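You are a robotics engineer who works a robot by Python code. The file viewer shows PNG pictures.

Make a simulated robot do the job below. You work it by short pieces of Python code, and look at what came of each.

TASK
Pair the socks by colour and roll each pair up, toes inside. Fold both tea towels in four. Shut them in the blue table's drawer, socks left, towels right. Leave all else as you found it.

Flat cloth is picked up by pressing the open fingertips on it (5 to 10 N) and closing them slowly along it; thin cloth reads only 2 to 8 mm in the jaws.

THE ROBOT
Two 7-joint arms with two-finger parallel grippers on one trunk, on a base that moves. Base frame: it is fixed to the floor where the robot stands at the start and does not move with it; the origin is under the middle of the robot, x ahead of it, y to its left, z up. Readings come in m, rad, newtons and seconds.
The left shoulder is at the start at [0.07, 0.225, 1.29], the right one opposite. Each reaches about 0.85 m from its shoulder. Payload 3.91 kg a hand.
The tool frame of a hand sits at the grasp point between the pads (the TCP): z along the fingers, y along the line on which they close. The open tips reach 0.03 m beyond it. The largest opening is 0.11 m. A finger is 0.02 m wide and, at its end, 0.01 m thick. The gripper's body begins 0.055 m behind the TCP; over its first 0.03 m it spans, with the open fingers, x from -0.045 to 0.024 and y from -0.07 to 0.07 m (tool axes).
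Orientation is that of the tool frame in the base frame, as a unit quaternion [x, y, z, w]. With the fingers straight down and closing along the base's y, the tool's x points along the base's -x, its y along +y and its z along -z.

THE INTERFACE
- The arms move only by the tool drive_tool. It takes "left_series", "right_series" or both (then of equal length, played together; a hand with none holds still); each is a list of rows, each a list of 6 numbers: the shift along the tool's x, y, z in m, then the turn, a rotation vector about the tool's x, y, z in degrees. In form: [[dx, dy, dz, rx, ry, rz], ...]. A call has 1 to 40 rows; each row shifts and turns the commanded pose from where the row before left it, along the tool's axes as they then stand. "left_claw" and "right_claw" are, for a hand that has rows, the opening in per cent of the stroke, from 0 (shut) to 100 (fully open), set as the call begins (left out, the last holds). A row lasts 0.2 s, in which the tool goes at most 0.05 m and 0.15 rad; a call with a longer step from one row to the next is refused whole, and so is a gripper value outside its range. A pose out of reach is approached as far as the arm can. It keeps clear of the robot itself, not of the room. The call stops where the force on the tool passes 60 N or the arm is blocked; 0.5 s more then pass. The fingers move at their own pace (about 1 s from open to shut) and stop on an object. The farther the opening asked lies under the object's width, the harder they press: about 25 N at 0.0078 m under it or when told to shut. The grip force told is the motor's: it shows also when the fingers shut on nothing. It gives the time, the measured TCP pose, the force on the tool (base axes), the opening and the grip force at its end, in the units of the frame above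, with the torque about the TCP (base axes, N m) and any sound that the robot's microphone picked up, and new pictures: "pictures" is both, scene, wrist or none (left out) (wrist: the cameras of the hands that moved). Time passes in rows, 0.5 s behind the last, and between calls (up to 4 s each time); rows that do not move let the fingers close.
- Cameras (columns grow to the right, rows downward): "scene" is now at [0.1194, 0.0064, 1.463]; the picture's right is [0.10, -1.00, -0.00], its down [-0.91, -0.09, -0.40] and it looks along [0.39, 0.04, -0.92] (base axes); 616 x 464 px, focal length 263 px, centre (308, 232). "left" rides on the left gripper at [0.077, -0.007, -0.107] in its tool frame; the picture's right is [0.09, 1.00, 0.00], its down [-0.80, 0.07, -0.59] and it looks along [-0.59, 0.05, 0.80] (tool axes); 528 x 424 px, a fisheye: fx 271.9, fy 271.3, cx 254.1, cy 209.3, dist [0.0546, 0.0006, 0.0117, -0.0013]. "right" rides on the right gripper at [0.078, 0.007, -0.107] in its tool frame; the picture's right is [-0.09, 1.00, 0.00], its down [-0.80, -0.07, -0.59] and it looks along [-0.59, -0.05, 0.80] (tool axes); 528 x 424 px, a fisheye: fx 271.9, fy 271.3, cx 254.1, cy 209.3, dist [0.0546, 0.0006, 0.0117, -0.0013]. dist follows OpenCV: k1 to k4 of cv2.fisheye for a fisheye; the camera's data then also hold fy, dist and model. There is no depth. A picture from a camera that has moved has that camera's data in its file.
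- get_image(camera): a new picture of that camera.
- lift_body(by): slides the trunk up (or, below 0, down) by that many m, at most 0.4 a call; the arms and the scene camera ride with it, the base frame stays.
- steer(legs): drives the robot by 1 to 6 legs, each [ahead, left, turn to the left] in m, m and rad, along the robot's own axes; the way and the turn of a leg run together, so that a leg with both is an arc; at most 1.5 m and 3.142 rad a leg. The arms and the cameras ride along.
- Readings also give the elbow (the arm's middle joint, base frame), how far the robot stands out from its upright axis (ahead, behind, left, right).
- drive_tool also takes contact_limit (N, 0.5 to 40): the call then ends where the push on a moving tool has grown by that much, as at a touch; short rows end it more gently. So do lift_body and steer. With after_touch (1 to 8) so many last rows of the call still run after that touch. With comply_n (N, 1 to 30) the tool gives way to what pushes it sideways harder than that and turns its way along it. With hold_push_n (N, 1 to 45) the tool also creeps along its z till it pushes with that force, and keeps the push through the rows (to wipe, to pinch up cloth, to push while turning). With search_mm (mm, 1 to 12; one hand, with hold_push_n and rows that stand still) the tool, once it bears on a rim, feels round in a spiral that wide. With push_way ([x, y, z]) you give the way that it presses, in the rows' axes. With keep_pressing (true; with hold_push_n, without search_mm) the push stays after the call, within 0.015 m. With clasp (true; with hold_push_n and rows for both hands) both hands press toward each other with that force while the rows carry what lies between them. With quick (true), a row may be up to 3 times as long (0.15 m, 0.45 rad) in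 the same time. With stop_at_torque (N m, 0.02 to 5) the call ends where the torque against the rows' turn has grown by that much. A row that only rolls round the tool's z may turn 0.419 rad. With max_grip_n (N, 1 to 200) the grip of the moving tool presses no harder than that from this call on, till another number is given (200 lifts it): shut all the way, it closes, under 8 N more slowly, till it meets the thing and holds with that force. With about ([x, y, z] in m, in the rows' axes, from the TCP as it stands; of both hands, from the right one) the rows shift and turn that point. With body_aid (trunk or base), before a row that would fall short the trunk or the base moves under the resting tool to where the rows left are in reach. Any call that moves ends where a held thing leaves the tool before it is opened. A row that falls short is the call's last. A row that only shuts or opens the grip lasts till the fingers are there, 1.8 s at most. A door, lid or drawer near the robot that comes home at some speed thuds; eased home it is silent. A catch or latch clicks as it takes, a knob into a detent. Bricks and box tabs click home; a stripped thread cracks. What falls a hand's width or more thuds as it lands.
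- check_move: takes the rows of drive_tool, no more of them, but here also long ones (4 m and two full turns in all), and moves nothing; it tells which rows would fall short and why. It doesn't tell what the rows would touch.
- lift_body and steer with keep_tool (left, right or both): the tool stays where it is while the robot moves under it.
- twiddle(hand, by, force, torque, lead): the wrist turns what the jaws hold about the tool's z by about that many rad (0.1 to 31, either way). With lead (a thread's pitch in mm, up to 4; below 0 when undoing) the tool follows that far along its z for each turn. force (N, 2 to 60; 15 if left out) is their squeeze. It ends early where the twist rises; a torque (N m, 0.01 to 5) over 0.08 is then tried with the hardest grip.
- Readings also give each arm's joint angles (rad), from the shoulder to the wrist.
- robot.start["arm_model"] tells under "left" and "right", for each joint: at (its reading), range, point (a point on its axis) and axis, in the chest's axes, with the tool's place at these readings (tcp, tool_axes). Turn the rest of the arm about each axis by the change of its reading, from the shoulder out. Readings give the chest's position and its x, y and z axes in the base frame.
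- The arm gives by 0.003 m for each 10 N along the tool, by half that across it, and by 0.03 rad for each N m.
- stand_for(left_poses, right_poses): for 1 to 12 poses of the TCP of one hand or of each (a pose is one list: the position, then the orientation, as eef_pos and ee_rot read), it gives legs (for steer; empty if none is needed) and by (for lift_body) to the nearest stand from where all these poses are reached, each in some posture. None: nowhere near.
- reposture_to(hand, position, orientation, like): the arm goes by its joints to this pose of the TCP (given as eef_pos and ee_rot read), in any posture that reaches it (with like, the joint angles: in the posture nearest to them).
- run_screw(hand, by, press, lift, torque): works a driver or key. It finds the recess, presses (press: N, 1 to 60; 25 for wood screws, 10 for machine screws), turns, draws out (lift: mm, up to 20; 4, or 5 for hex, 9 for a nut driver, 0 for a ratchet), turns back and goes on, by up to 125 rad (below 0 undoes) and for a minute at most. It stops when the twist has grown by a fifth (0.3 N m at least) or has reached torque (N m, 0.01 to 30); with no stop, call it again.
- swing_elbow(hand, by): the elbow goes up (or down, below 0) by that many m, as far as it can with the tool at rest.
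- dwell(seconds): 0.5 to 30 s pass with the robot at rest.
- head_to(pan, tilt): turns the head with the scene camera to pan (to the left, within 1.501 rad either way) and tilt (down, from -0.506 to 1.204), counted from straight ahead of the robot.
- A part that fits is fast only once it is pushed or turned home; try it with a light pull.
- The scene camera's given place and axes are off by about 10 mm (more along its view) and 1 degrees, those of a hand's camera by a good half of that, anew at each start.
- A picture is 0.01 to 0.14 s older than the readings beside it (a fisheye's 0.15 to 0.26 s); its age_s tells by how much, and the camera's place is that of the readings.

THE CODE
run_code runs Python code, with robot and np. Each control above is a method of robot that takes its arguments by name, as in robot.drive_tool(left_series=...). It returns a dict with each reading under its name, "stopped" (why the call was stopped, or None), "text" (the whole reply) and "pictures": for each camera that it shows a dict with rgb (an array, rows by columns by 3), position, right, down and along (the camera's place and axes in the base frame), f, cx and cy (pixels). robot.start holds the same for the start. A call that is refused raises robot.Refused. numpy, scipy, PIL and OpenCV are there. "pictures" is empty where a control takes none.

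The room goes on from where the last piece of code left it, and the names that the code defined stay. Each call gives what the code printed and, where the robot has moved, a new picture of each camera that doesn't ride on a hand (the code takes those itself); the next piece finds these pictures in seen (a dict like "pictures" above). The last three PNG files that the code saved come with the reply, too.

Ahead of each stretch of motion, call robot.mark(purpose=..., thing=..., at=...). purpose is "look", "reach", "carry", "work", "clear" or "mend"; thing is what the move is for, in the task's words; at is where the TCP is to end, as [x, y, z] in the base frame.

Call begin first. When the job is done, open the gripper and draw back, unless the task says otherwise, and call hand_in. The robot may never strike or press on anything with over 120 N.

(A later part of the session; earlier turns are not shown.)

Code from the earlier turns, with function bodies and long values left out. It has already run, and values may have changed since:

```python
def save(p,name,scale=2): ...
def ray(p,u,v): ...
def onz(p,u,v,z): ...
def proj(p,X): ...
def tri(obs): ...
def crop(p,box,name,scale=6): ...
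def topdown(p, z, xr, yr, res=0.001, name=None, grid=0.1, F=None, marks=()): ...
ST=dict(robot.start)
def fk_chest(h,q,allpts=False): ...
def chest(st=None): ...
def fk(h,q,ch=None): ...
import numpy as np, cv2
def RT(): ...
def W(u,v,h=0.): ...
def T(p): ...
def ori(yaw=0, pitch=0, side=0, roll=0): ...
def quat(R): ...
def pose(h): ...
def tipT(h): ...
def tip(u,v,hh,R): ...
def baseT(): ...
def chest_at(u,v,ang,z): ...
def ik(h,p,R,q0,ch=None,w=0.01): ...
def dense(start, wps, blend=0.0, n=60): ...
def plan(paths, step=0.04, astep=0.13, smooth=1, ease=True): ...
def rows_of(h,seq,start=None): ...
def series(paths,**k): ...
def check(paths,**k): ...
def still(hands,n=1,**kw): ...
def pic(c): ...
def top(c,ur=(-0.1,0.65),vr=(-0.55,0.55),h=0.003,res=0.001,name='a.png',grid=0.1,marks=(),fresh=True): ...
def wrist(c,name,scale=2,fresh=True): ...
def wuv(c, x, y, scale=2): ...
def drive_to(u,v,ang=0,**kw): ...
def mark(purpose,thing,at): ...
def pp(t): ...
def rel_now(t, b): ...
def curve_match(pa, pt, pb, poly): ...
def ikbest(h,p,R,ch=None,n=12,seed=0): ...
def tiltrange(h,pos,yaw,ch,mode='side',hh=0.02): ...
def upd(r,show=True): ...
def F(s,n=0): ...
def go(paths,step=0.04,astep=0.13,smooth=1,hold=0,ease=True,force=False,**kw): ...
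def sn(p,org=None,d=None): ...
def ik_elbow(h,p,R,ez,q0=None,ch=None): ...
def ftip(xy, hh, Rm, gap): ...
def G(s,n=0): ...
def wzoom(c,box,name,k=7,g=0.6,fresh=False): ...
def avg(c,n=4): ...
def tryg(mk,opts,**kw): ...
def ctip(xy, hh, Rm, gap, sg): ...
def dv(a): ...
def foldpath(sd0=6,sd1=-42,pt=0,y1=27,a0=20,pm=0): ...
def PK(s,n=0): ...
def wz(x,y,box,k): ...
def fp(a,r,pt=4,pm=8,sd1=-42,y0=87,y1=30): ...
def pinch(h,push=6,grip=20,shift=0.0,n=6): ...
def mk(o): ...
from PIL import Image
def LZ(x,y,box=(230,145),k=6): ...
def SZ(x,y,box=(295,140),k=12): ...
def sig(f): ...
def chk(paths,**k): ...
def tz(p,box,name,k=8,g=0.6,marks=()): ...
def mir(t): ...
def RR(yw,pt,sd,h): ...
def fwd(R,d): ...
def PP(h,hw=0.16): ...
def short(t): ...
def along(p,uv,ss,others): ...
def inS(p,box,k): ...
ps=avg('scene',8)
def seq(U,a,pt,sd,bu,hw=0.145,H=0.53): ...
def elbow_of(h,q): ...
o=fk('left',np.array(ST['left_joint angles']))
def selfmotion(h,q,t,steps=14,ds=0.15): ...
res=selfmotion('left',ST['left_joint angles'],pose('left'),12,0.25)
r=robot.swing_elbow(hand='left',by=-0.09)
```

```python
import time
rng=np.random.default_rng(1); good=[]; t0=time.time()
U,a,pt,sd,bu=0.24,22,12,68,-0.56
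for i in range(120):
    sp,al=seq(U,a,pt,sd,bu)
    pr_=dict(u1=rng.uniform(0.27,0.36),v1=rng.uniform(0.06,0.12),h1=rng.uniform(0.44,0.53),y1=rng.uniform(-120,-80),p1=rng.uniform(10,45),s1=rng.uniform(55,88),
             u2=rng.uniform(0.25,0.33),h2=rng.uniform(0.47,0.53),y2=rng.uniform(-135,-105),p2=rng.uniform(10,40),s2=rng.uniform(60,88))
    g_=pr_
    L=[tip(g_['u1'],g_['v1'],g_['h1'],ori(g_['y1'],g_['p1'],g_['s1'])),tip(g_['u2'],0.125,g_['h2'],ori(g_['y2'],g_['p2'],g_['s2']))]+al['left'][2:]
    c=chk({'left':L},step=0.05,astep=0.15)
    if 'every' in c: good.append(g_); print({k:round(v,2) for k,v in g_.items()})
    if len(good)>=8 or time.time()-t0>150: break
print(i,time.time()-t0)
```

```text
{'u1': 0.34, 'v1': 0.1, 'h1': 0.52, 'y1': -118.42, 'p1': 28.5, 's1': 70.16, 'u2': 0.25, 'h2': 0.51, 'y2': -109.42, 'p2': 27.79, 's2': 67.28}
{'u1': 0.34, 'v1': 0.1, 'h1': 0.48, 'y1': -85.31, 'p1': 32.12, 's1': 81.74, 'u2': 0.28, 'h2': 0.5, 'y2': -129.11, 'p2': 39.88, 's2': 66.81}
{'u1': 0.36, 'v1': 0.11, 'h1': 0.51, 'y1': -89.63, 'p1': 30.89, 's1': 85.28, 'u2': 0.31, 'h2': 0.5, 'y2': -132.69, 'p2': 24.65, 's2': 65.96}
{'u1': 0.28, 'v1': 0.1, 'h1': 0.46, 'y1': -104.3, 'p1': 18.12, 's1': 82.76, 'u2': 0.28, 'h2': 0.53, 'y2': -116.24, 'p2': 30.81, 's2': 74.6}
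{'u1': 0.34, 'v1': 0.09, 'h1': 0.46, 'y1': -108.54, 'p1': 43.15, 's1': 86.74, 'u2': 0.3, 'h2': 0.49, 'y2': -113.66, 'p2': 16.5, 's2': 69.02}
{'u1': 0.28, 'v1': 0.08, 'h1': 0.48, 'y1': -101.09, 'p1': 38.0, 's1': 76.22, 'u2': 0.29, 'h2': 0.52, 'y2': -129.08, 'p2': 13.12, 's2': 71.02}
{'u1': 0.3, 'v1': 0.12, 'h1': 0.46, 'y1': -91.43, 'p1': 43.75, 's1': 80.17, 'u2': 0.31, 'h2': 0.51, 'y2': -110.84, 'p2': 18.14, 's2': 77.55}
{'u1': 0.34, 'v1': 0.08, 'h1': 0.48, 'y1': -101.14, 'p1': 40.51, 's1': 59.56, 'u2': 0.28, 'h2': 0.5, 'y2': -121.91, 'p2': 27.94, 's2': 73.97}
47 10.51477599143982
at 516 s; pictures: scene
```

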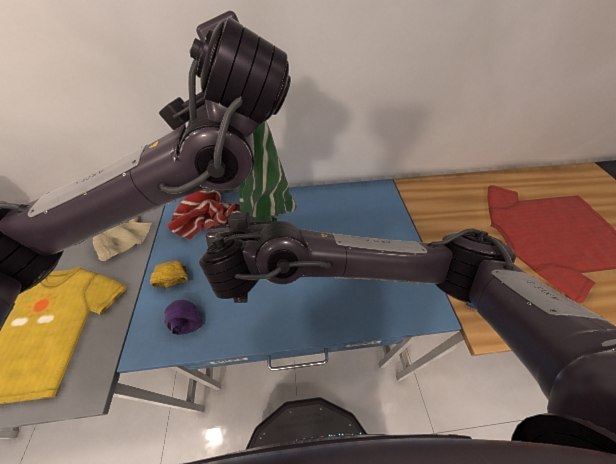

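```python
sp,al=seq(0.24,22,12,68,-0.56)
for d in (sp,al):
    d['left'][0]=tip(0.315,0.09,0.49,ori(-100,35,78)); d['left'][1]=tip(0.285,0.125,0.51,ori(-118,28,72))
    d['right'][0]=tip(0.22,-0.02,0.31,ori(30,55,-20)); d['right'][1]=tip(0.25,-0.10,0.41,ori(92,22,-68))
print(short(chk(al,step=0.05,astep=0.15)),short(chk(sp,step=0.035,astep=0.12)),[round(np.linalg.norm(a[0]+a[1][:,2]*0.03-b[0]-b[1][:,2]*0.03),3) for a,b in zip(sp['left'],sp['right'])])
r=go(sp,step=0.035,astep=0.12)
print(ST['left_joint angles'],T(ST['left_elbow'])); print(ST['right_joint angles'],T(ST['right_elbow']))
ps=avg('scene',3)
Image.fromarray(ps['rgb'].astype(np.uint8)).resize((1232,928),Image.LANCZOS).save('a.png')
wrist('left','b.png'); wrist('right','c.png')
```

```text
left hand would fall short: row 4 (row 4: the arm would meet the robot's body; short by 0.006 m and 0.052 rad) left hand would fall short: row 5 (row 5: the arm would meet the robot's body; short by 0.009 m and 0.087 rad) [np.float64(0.231), np.float64(0.249), np.float64(0.28)]
Traceback (most recent call last):
  File "code216", line 6, in <module>
    r=go(sp,step=0.035,astep=0.12)
  File "code22", line 7, in go
    if 'every row' not in r['text']: raise RuntimeError('not moved: '+r['text'])
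                                     ^^^^^^^^^^^^^^^^^^^^^^^^^^^^^^^^^^^^^^^^^^^
RuntimeError: not moved: left hand would fall short: row 5 (row 5: the arm would meet the robot's body; short by 0.009 m and 0.087 rad; another posture of the arm reaches the last pose; with body_aid the robot looks for a place from which the rows are in reach)
at 516 s; pictures: scene
```

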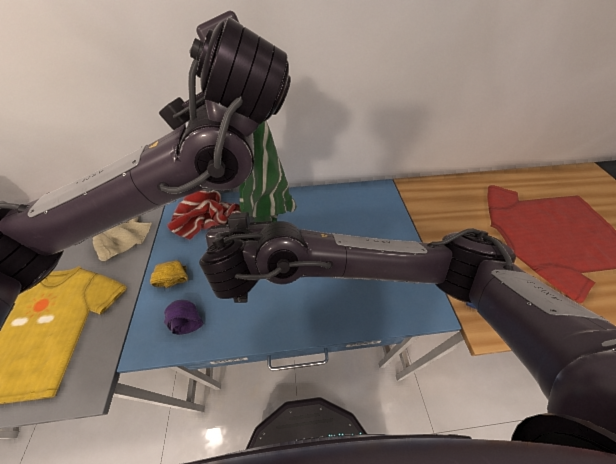

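```python
ok=None
for g_ in good:
    sp,al=seq(0.24,22,12,68,-0.56)
    for d in (sp,al):
        d['left'][0]=tip(g_['u1'],g_['v1'],g_['h1'],ori(g_['y1'],g_['p1'],g_['s1'])); d['left'][1]=tip(g_['u2'],0.125,g_['h2'],ori(g_['y2'],g_['p2'],g_['s2']))
        d['right'][0]=tip(0.22,-0.01,0.32,ori(30,55,-20)); d['right'][1]=tip(0.25,-0.10,0.41,ori(92,22,-68))
    c1=short(chk(al,step=0.05,astep=0.15)); c2=short(chk(sp,step=0.035,astep=0.12))
    ds=[round(np.linalg.norm(a[0]+a[1][:,2]*0.03-b[0]-b[1][:,2]*0.03),3) for a,b in zip(sp['left'],sp['right'])]
    print(c1[:60],'|',c2[:60],ds)
    if 'every' in c1 and 'every' in c2 and max(ds)<=0.281: ok=sp; break
if ok:
    r=go(sp,step=0.035,astep=0.12)
    print(ST['left_joint angles'],T(ST['left_elbow'])); print(ST['right_joint angles'],T(ST['right_elbow']))
    ps=avg('scene',3)
    Image.fromarray(ps['rgb'].astype(np.uint8)).resize((1232,928),Image.LANCZOS).save('a.png')
    wrist('left','b.png'); wrist('right','c.png')
```

```text
left hand would fall short: row 4 (row 4: the arm would meet | left hand would fall short: row 5 (row 5: the arm would meet [np.float64(0.258), np.float64(0.246), np.float64(0.28)]
every row is in reach | every row is in reach [np.float64(0.225), np.float64(0.245), np.float64(0.28)]
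t=520.1 stop=None | l tip [0.24, 0.139, 0.53] F[-0.8, -2.3, 1.1] gap 0.0018 g25 | r tip [0.239, -0.139, 0.53] F[1.0, 7.0, 1.7] gap 0.0026 g25
[0.908, 0.867, -0.269, 2.238, -1.316, -0.497, 0.538] [-0.0788  0.4527  0.432 ]
[1.367, 1.227, -0.883, 2.285, -0.953, -0.356, 0.675] [-0.1282 -0.5004  0.527 ]
at 523 s; pictures: scene, a.png, b.png, c.png
```

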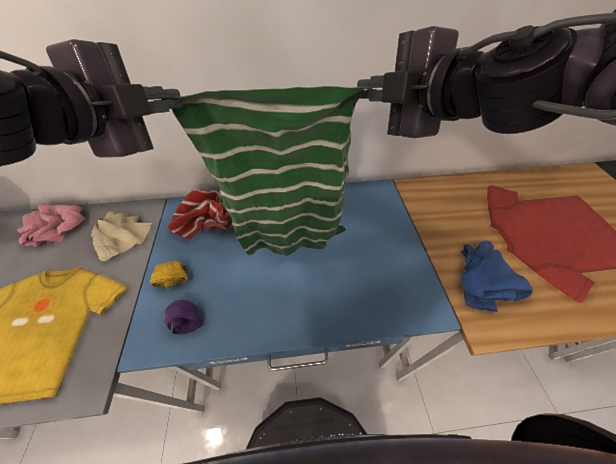

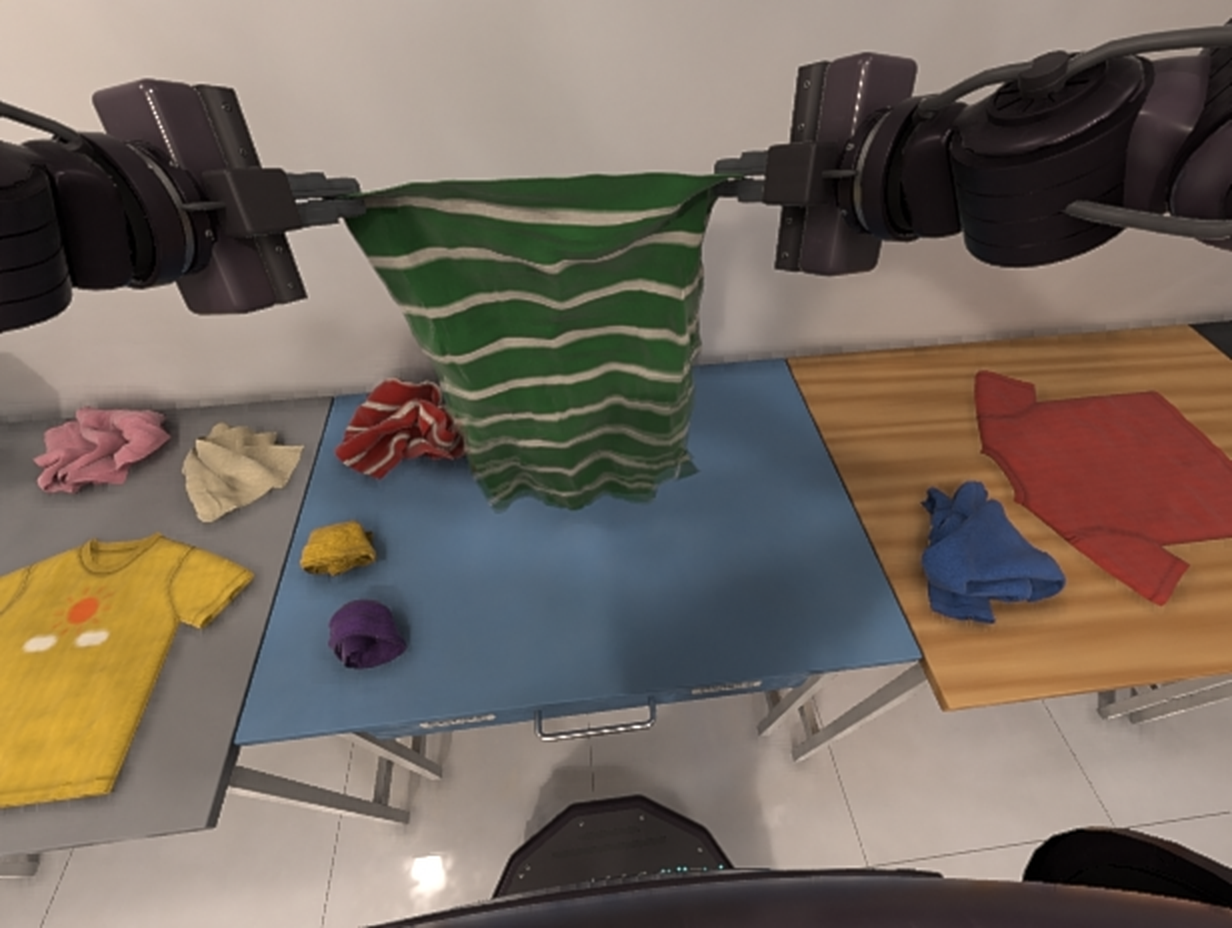

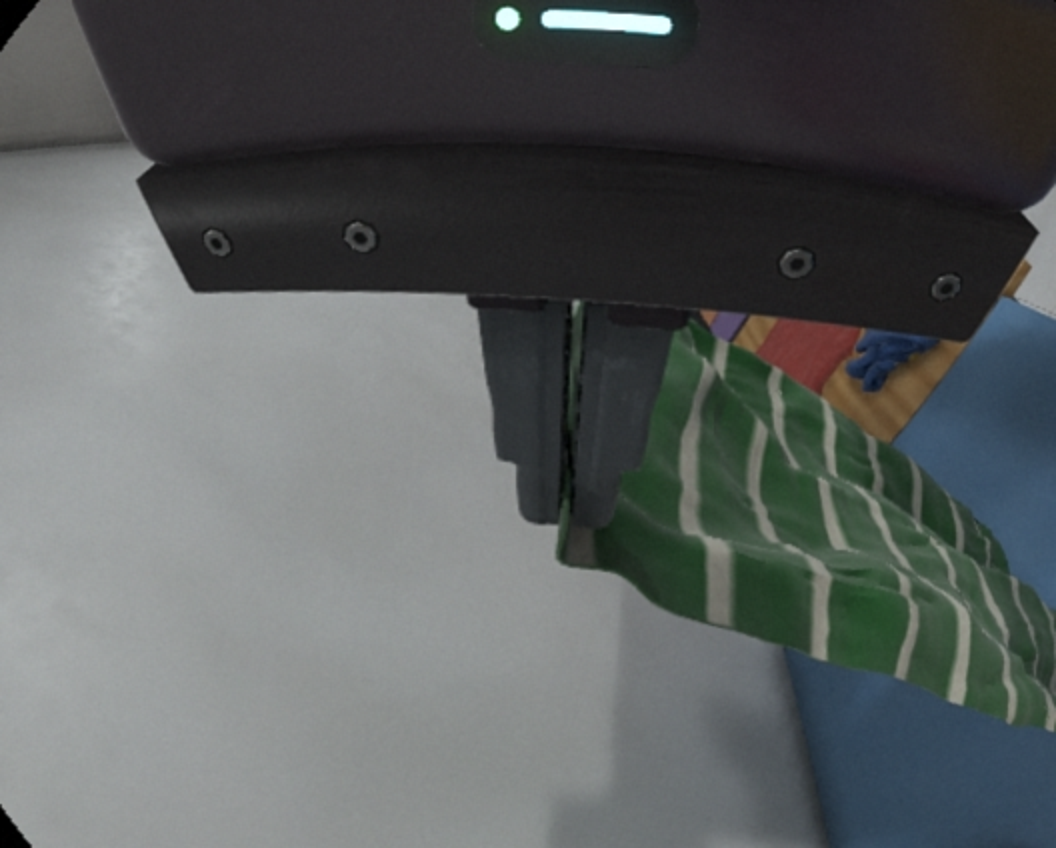

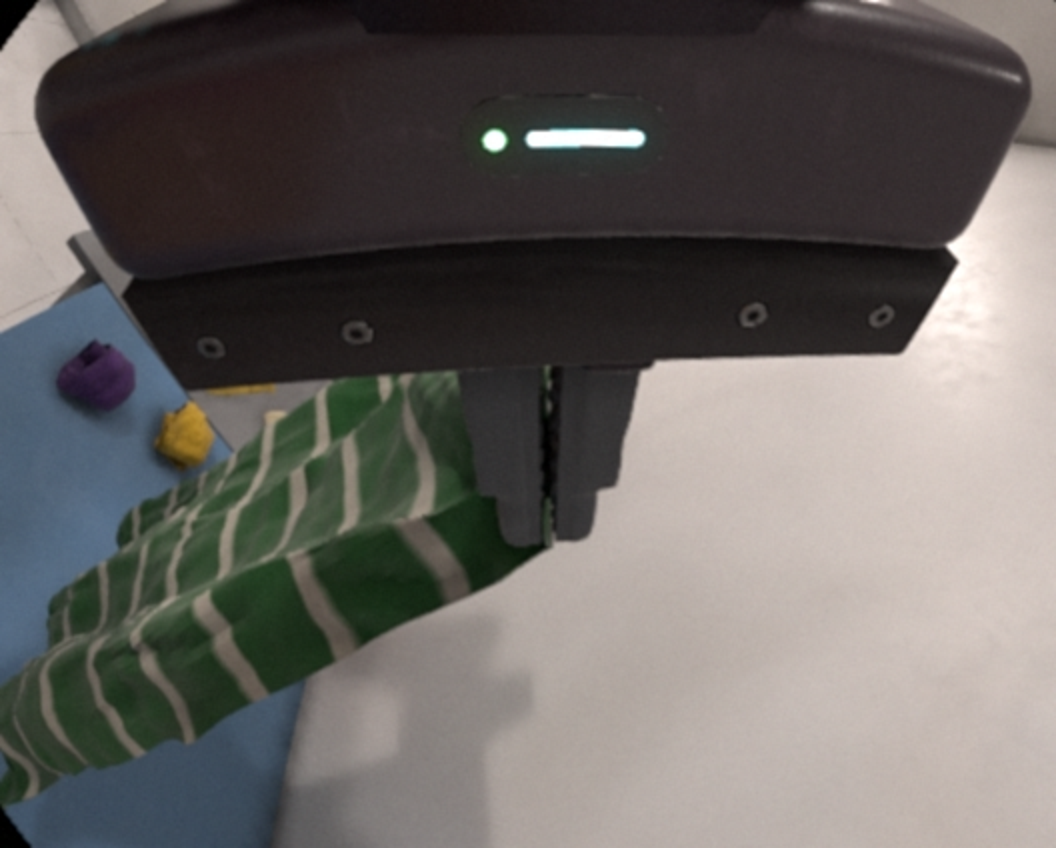

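```python
ps=avg('scene',3); pr=avg('right',2); pl=avg('left',2)
crop(ps,(165,80,375,270),'a.png',5)
def onu(p,x,y,u0):
    o=np.array(p['position']); rr=ray(p,x,y); d=np.array(rr[1]) if isinstance(rr,tuple) else np.array(rr)
    a=np.array(T(o)); b=np.array(T(o+d))-a; s=(u0-a[0])/b[0]; return np.round(a+s*b,3)
for nm,xy in [('BL',(249,255)),('BR',(348,235)),('Bmid',(290,254)),('s2L',(186,131)),('s3L',(204,156)),('s4L',(218,180)),('s5L',(224,197)),('s2R',(350,119))]:
    print(nm,[onu(ps,*xy,u0).tolist() for u0 in (0.23,0.26,0.29)])
```

```text
BL [[0.23, 0.109, 0.105], [0.26, 0.117, 0.059], [0.29, 0.126, 0.013]]
BR [[0.23, -0.167, 0.155], [0.26, -0.178, 0.113], [0.29, -0.19, 0.07]]
Bmid [[0.23, -0.005, 0.089], [0.26, -0.005, 0.042], [0.29, -0.005, -0.006]]
s2L [[0.23, 0.142, 0.488], [0.26, 0.153, 0.47], [0.29, 0.164, 0.453]]
s3L [[0.23, 0.129, 0.438], [0.26, 0.139, 0.417], [0.29, 0.149, 0.396]]
s4L [[0.23, 0.119, 0.381], [0.26, 0.129, 0.356], [0.29, 0.138, 0.33]]
s5L [[0.23, 0.12, 0.335], [0.26, 0.129, 0.306], [0.29, 0.139, 0.277]]
s2R [[0.23, -0.128, 0.491], [0.26, -0.137, 0.473], [0.29, -0.146, 0.455]]
at 523 s; pictures: a.png
```

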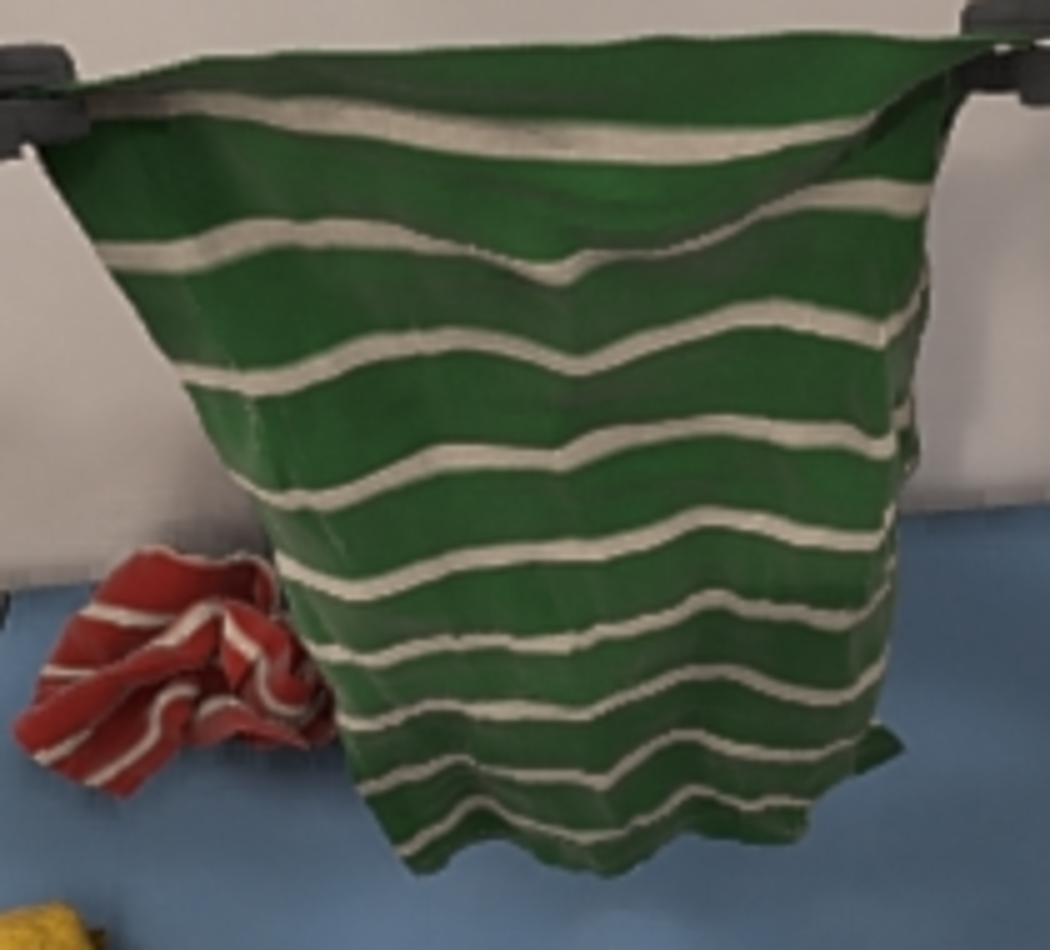

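```python
def drape(bu,hw=0.137,a=20,low=0.24,far=0.335,un=-0.08):
    du=-0.3176-bu; out={}
    for h in ('left','right'):
        sg=1 if h=='left' else -1
        out[h]=[tip(-0.01+du,sg*hw,0.47,RR(-90-a,12,66,h)),tip(un+0.01+du,sg*hw,0.38,RR(-90-a,12,60,h)),tip(un+du,sg*hw,low,RR(-90-a,10,60,h)),
                tip(0.10+du,sg*hw,low-0.02,RR(-90-a,10,65,h)),tip(far+du,sg*hw,0.235,RR(-90-a,8,70,h)),tip(0.27+du,sg*hw,0.22,RR(-90-a,8,66,h)),tip(0.06+du,sg*hw,0.03,RR(-90-a,0,55,h))]
    return out
for bu in (-0.48,-0.50,-0.52,-0.54):
    print(bu,short(chk(drape(bu),step=0.05,astep=0.15)))
print(ST['stands out'])
```

```text
-0.48 left hand would fall short: row 3, 4, 5, 6 (row 3: joint 4, 5 at its end (1 is at the shoulder); short by 0.035 m and 0.017 rad) | right hand would fall short: row 3, 4, 5, 6 (row 3: joint 4, 5 at its end (1 is at the shoulder); short by 0.037 m and 0.017 rad)
-0.5 left hand would fall short: row 3, 4, 5 (row 3: joint 4, 5 at its end (1 is at the shoulder); short by 0.026 m and 0.017 rad) | right hand would fall short: row 3, 4, 5 (row 3: joint 4 at its end (1 is at the shoulder); short by 0.046 m and 0.035 rad)
-0.52 left hand would fall short: row 4 (row 4: joint 4, 5 at its end (1 is at the shoulder); short by 0.049 m and 0.052 rad) | right hand would fall short: row 3, 4 (row 3: joint 4, 5 at its end (1 is at the shoulder); short by 0.007 m and 0.0 rad)
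-0.54 every row is in reach
[0.56, 0.26, 0.53, 0.58]
at 523 s; pictures: scene
```

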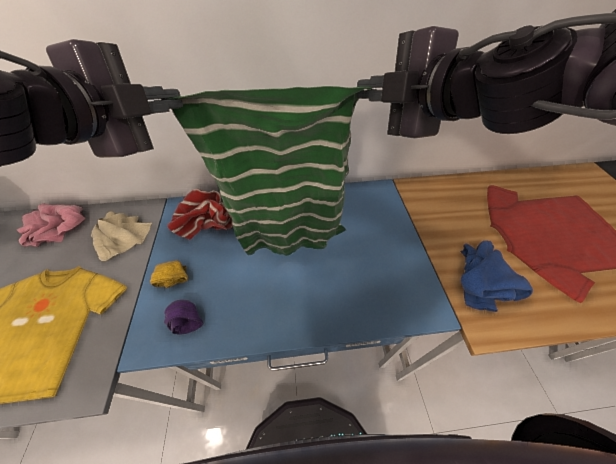

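```python
VC=-0.225
mark('carry','green tea towel',W(0.02,VC-0.14,0.53))
r=drive_to(-0.545,VC,0); print(baseT(),tipT('left'),tipT('right'))
def both(u,hh,a,pt,sd,hw=0.137,vc=None):
    vc=VC if vc is None else vc
    return {h:tip(u,vc+(1 if h=='left' else -1)*hw,hh,RR(-90-a,pt,sd,h)) for h in ('left','right')}
def two(*wps): return {h:[w[h] for w in wps] for h in ('left','right')}
path=two(both(-0.015,0.47,20,12,66),both(-0.07,0.38,20,12,60),both(-0.08,0.25,20,10,60))
print(short(chk(path,step=0.03)))
ps=pic('scene'); Image.fromarray(ps['rgb'].astype(np.uint8)).resize((1232,928),Image.LANCZOS).save('a.png')
```

```text
t=526.1 stop=None | l tip [0.009, -0.087, 0.531] F[0.2, 0.5, 1.8] gap 0.0018 g25 | r tip [0.007, -0.365, 0.53] F[2.6, 5.6, 3.2] gap 0.0026 g25
base [-0.5462 -0.2211  0.0421]
[-0.5462 -0.2211  0.0421] [ 0.0085 -0.0868  0.5306] [ 0.0068 -0.3649  0.5301]
every row is in reach
at 527 s; pictures: scene, a.png
```

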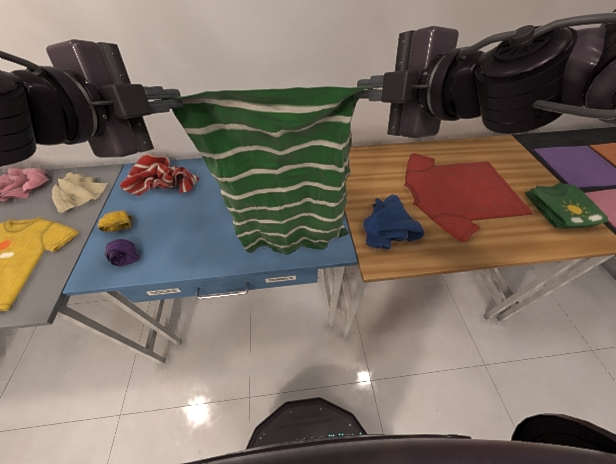

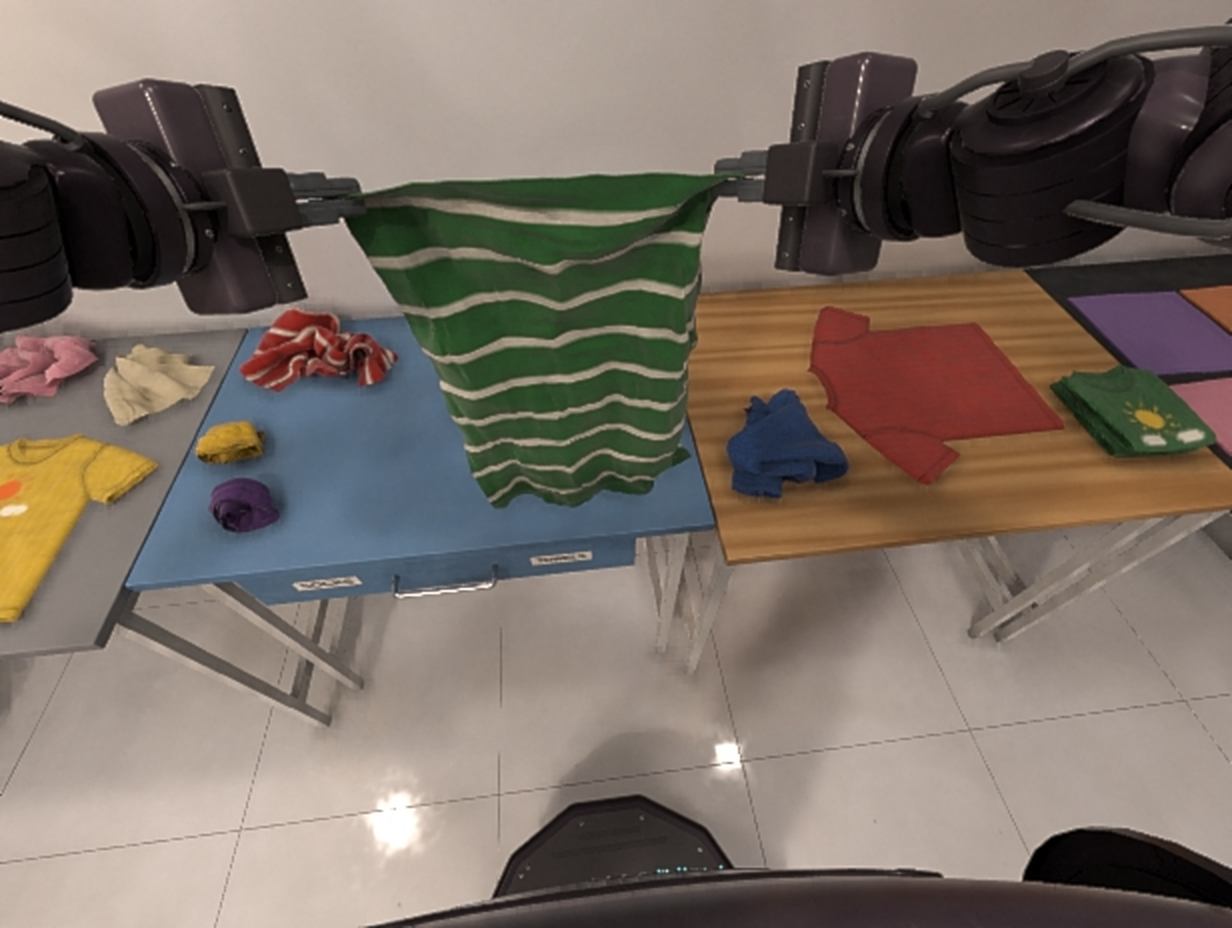

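```python
path=two(both(-0.02,0.50,20,12,66),both(-0.07,0.40,20,12,60),both(-0.085,0.25,20,10,60),both(0.0,0.19,20,10,62),both(0.14,0.19,20,10,66),both(0.31,0.22,20,8,70))
print(short(chk(path,step=0.03)))
mark('work','green tea towel',W(0.31,VC-0.137,0.22))
r=go(path,step=0.03)
ps=avg('scene',3); crop(ps,(200,110,400,290),'a.png',5)
wrist('left','b.png'); wrist('right','c.png')
```

```text
every row is in reach
t=536.9 stop=None | l tip [0.31, -0.087, 0.219] F[1.4, 3.4, 2.3] gap 0.0018 g25 | r tip [0.31, -0.361, 0.221] F[0.9, 3.4, 2.7] gap 0.0026 g25
at 537 s; pictures: scene, a.png, b.png, c.png
```

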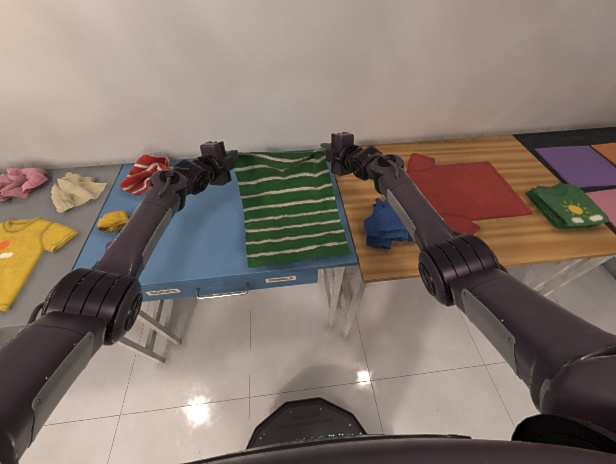

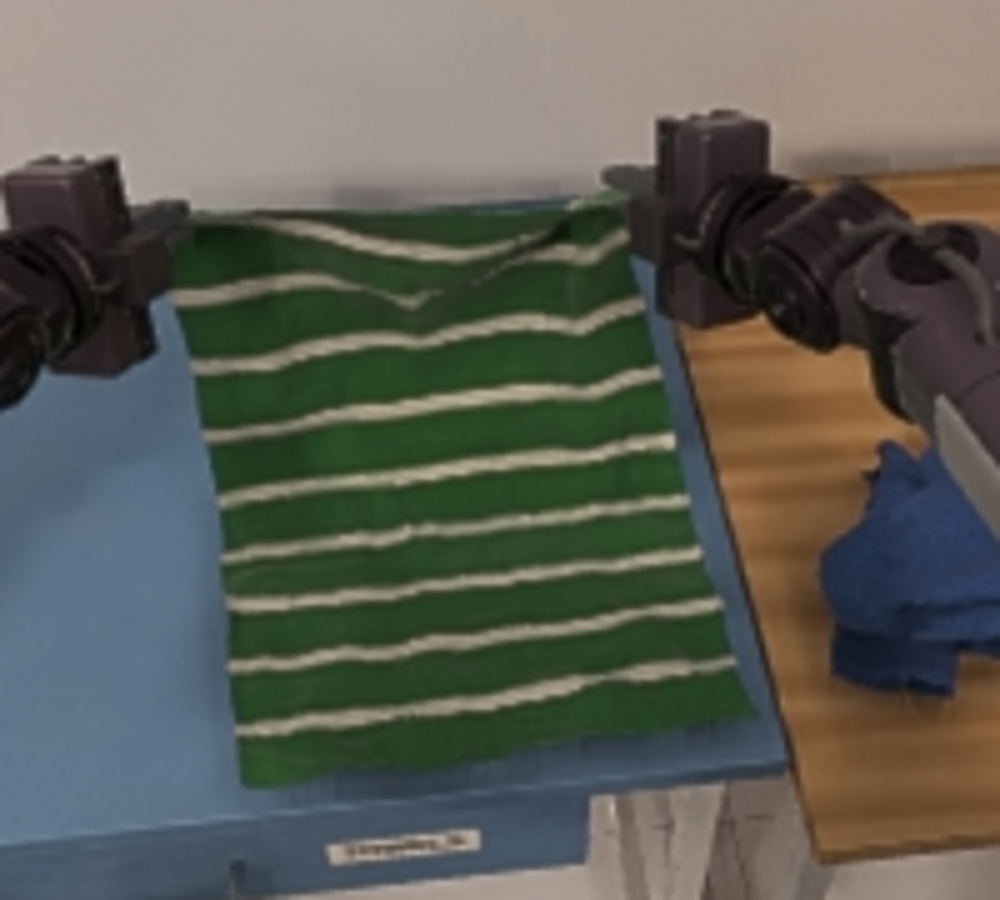

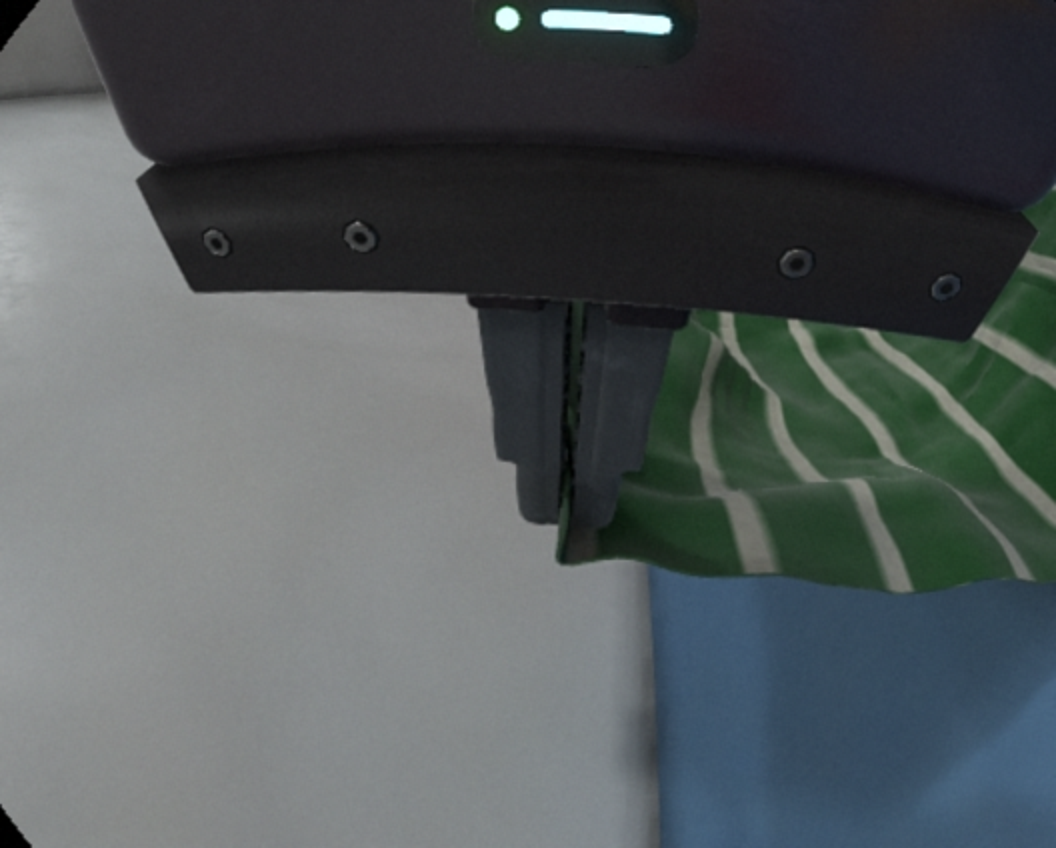

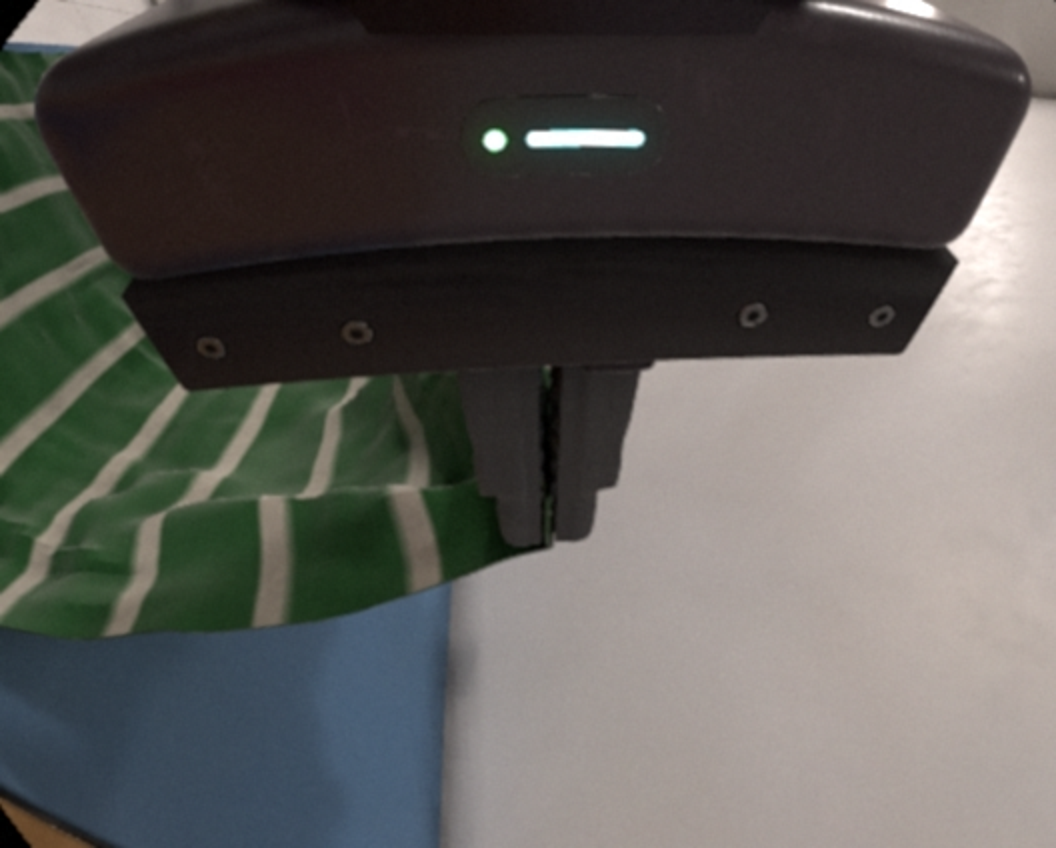

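```python
ps=avg('scene',5)
for nm,xy in [('BL',(244,787)),('BR',(760,716)),('s9L',(237,733)),('s9R',(737,662)),('s8L',(229,666)),('s8R',(723,603)),('s7L',(227,606)),('s7R',(701,552)),('edge',(500,803)),('corner',(793,762))]:
    u,v=SZ(*xy,(200,110),5); print(nm,T(onz(ps,u,v,0.762)))
top('scene',ur=(-0.08,0.32),vr=(-0.5,0.05),h=0.011,res=0.0005,name='a.png',grid=0.05)
top('left',ur=(-0.08,0.32),vr=(-0.5,0.05),h=0.011,res=0.0005,name='b.png',grid=0.05)
top('right',ur=(-0.08,0.32),vr=(-0.5,0.05),h=0.011,res=0.0005,name='c.png',grid=0.05)
```

```text
BL [ 0.0166 -0.0982  0.012 ]
BR [ 0.0295 -0.4274  0.012 ]
s9L [ 0.0567 -0.0932  0.012 ]
s9R [ 0.0728 -0.4215  0.012 ]
s8L [ 0.1097 -0.0869  0.012 ]
s8R [ 0.1223 -0.4222  0.012 ]
s7L [ 0.1602 -0.0844  0.012 ]
s7R [ 0.1687 -0.4159  0.012 ]
edge [-0.0135 -0.2548  0.012 ]
corner [-0.0065 -0.4406  0.012 ]
at 537 s; pictures: a.png, b.png, c.png
```

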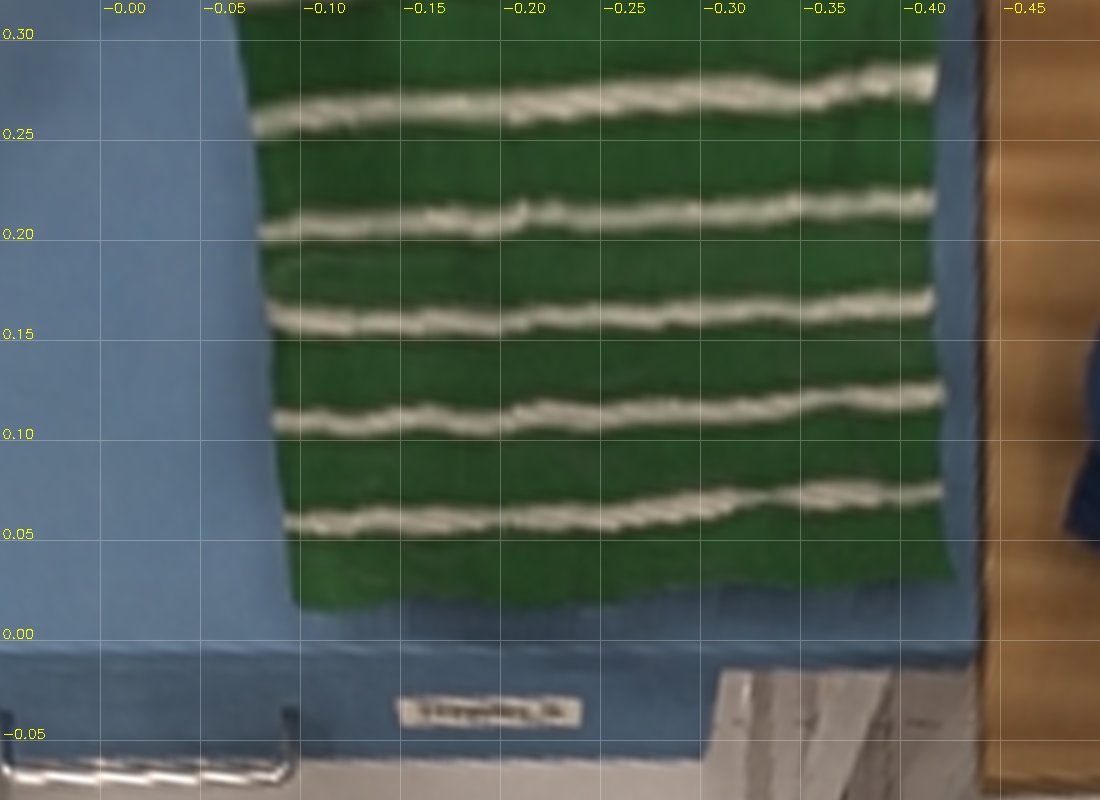

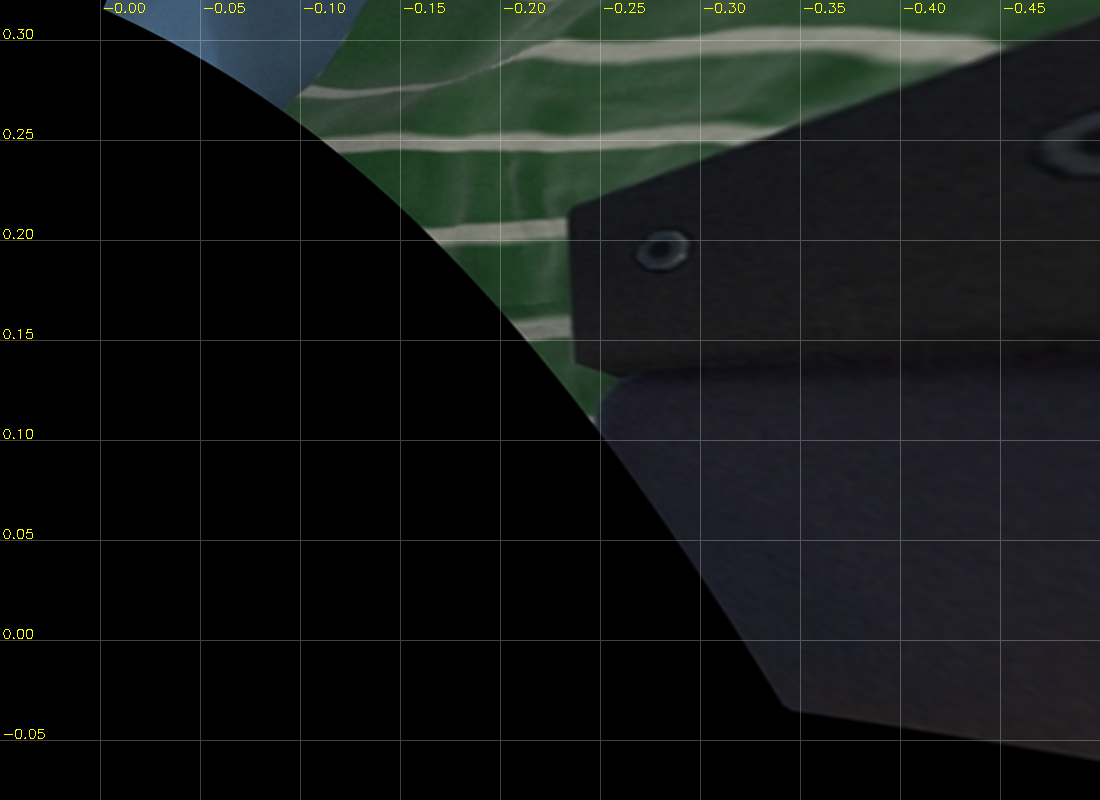

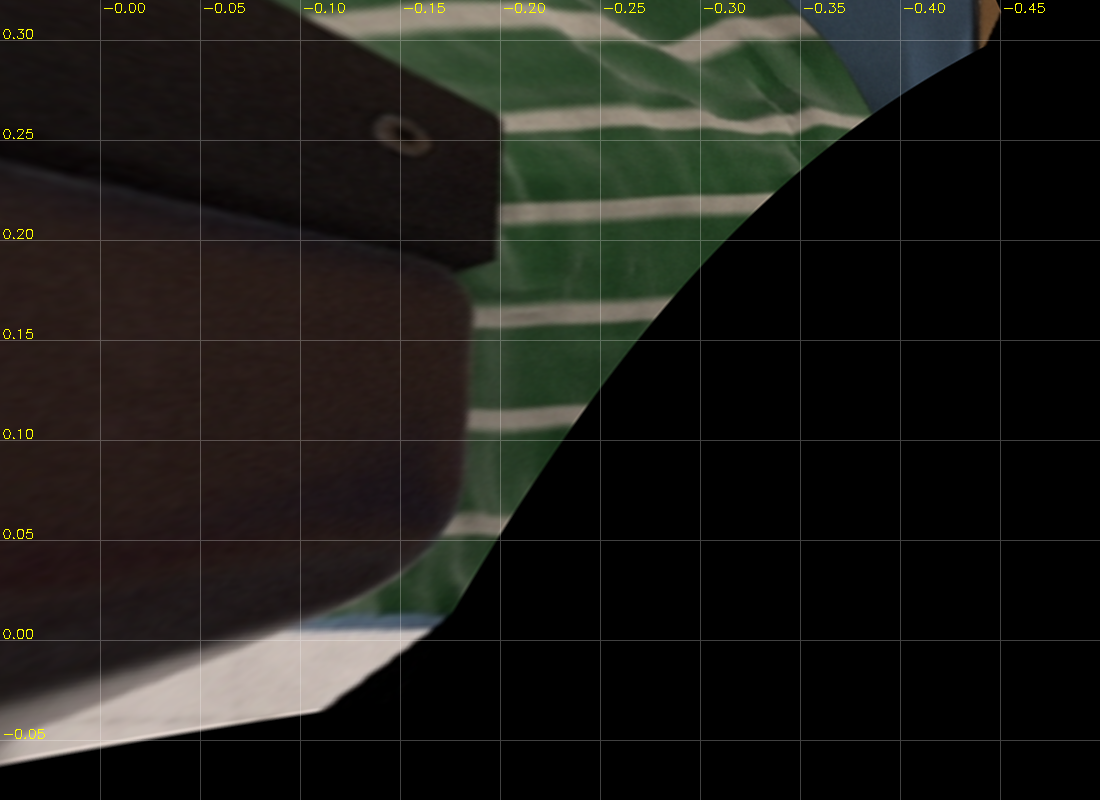

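```python
for h in ('left','right'):
    q=proj(ps,W(*tipT(h))); print(h,(np.array(q[:2])+.5-np.array([200,110]))*5)
path=two(both(0.338,0.215,20,8,70),both(0.29,0.215,20,8,68,vc=VC-0.005),both(0.15,0.10,20,3,58,vc=VC-0.02))
print(short(chk(path,step=0.025)))
mark('work','green tea towel',W(0.06,VC-0.16,0.02))
r=go(path,step=0.025,smooth=0)
ps=avg('scene',4); crop(ps,(200,140,400,300),'a.png',5)
top('scene',ur=(-0.08,0.32),vr=(-0.5,0.05),h=0.011,res=0.0005,name='b.png',grid=0.05)
wrist('right','c.png')
```

```text
left [174.0339 216.7455]
right [606.7444 183.2623]
every row is in reach
t=543.3 stop=None | l tip [0.151, -0.108, 0.1] F[0.8, 1.8, -1.3] gap 0.0018 g25 | r tip [0.151, -0.382, 0.099] F[1.3, 1.6, 2.7] gap 0.0023 g25
at 543 s; pictures: scene, a.png, b.png, c.png
```

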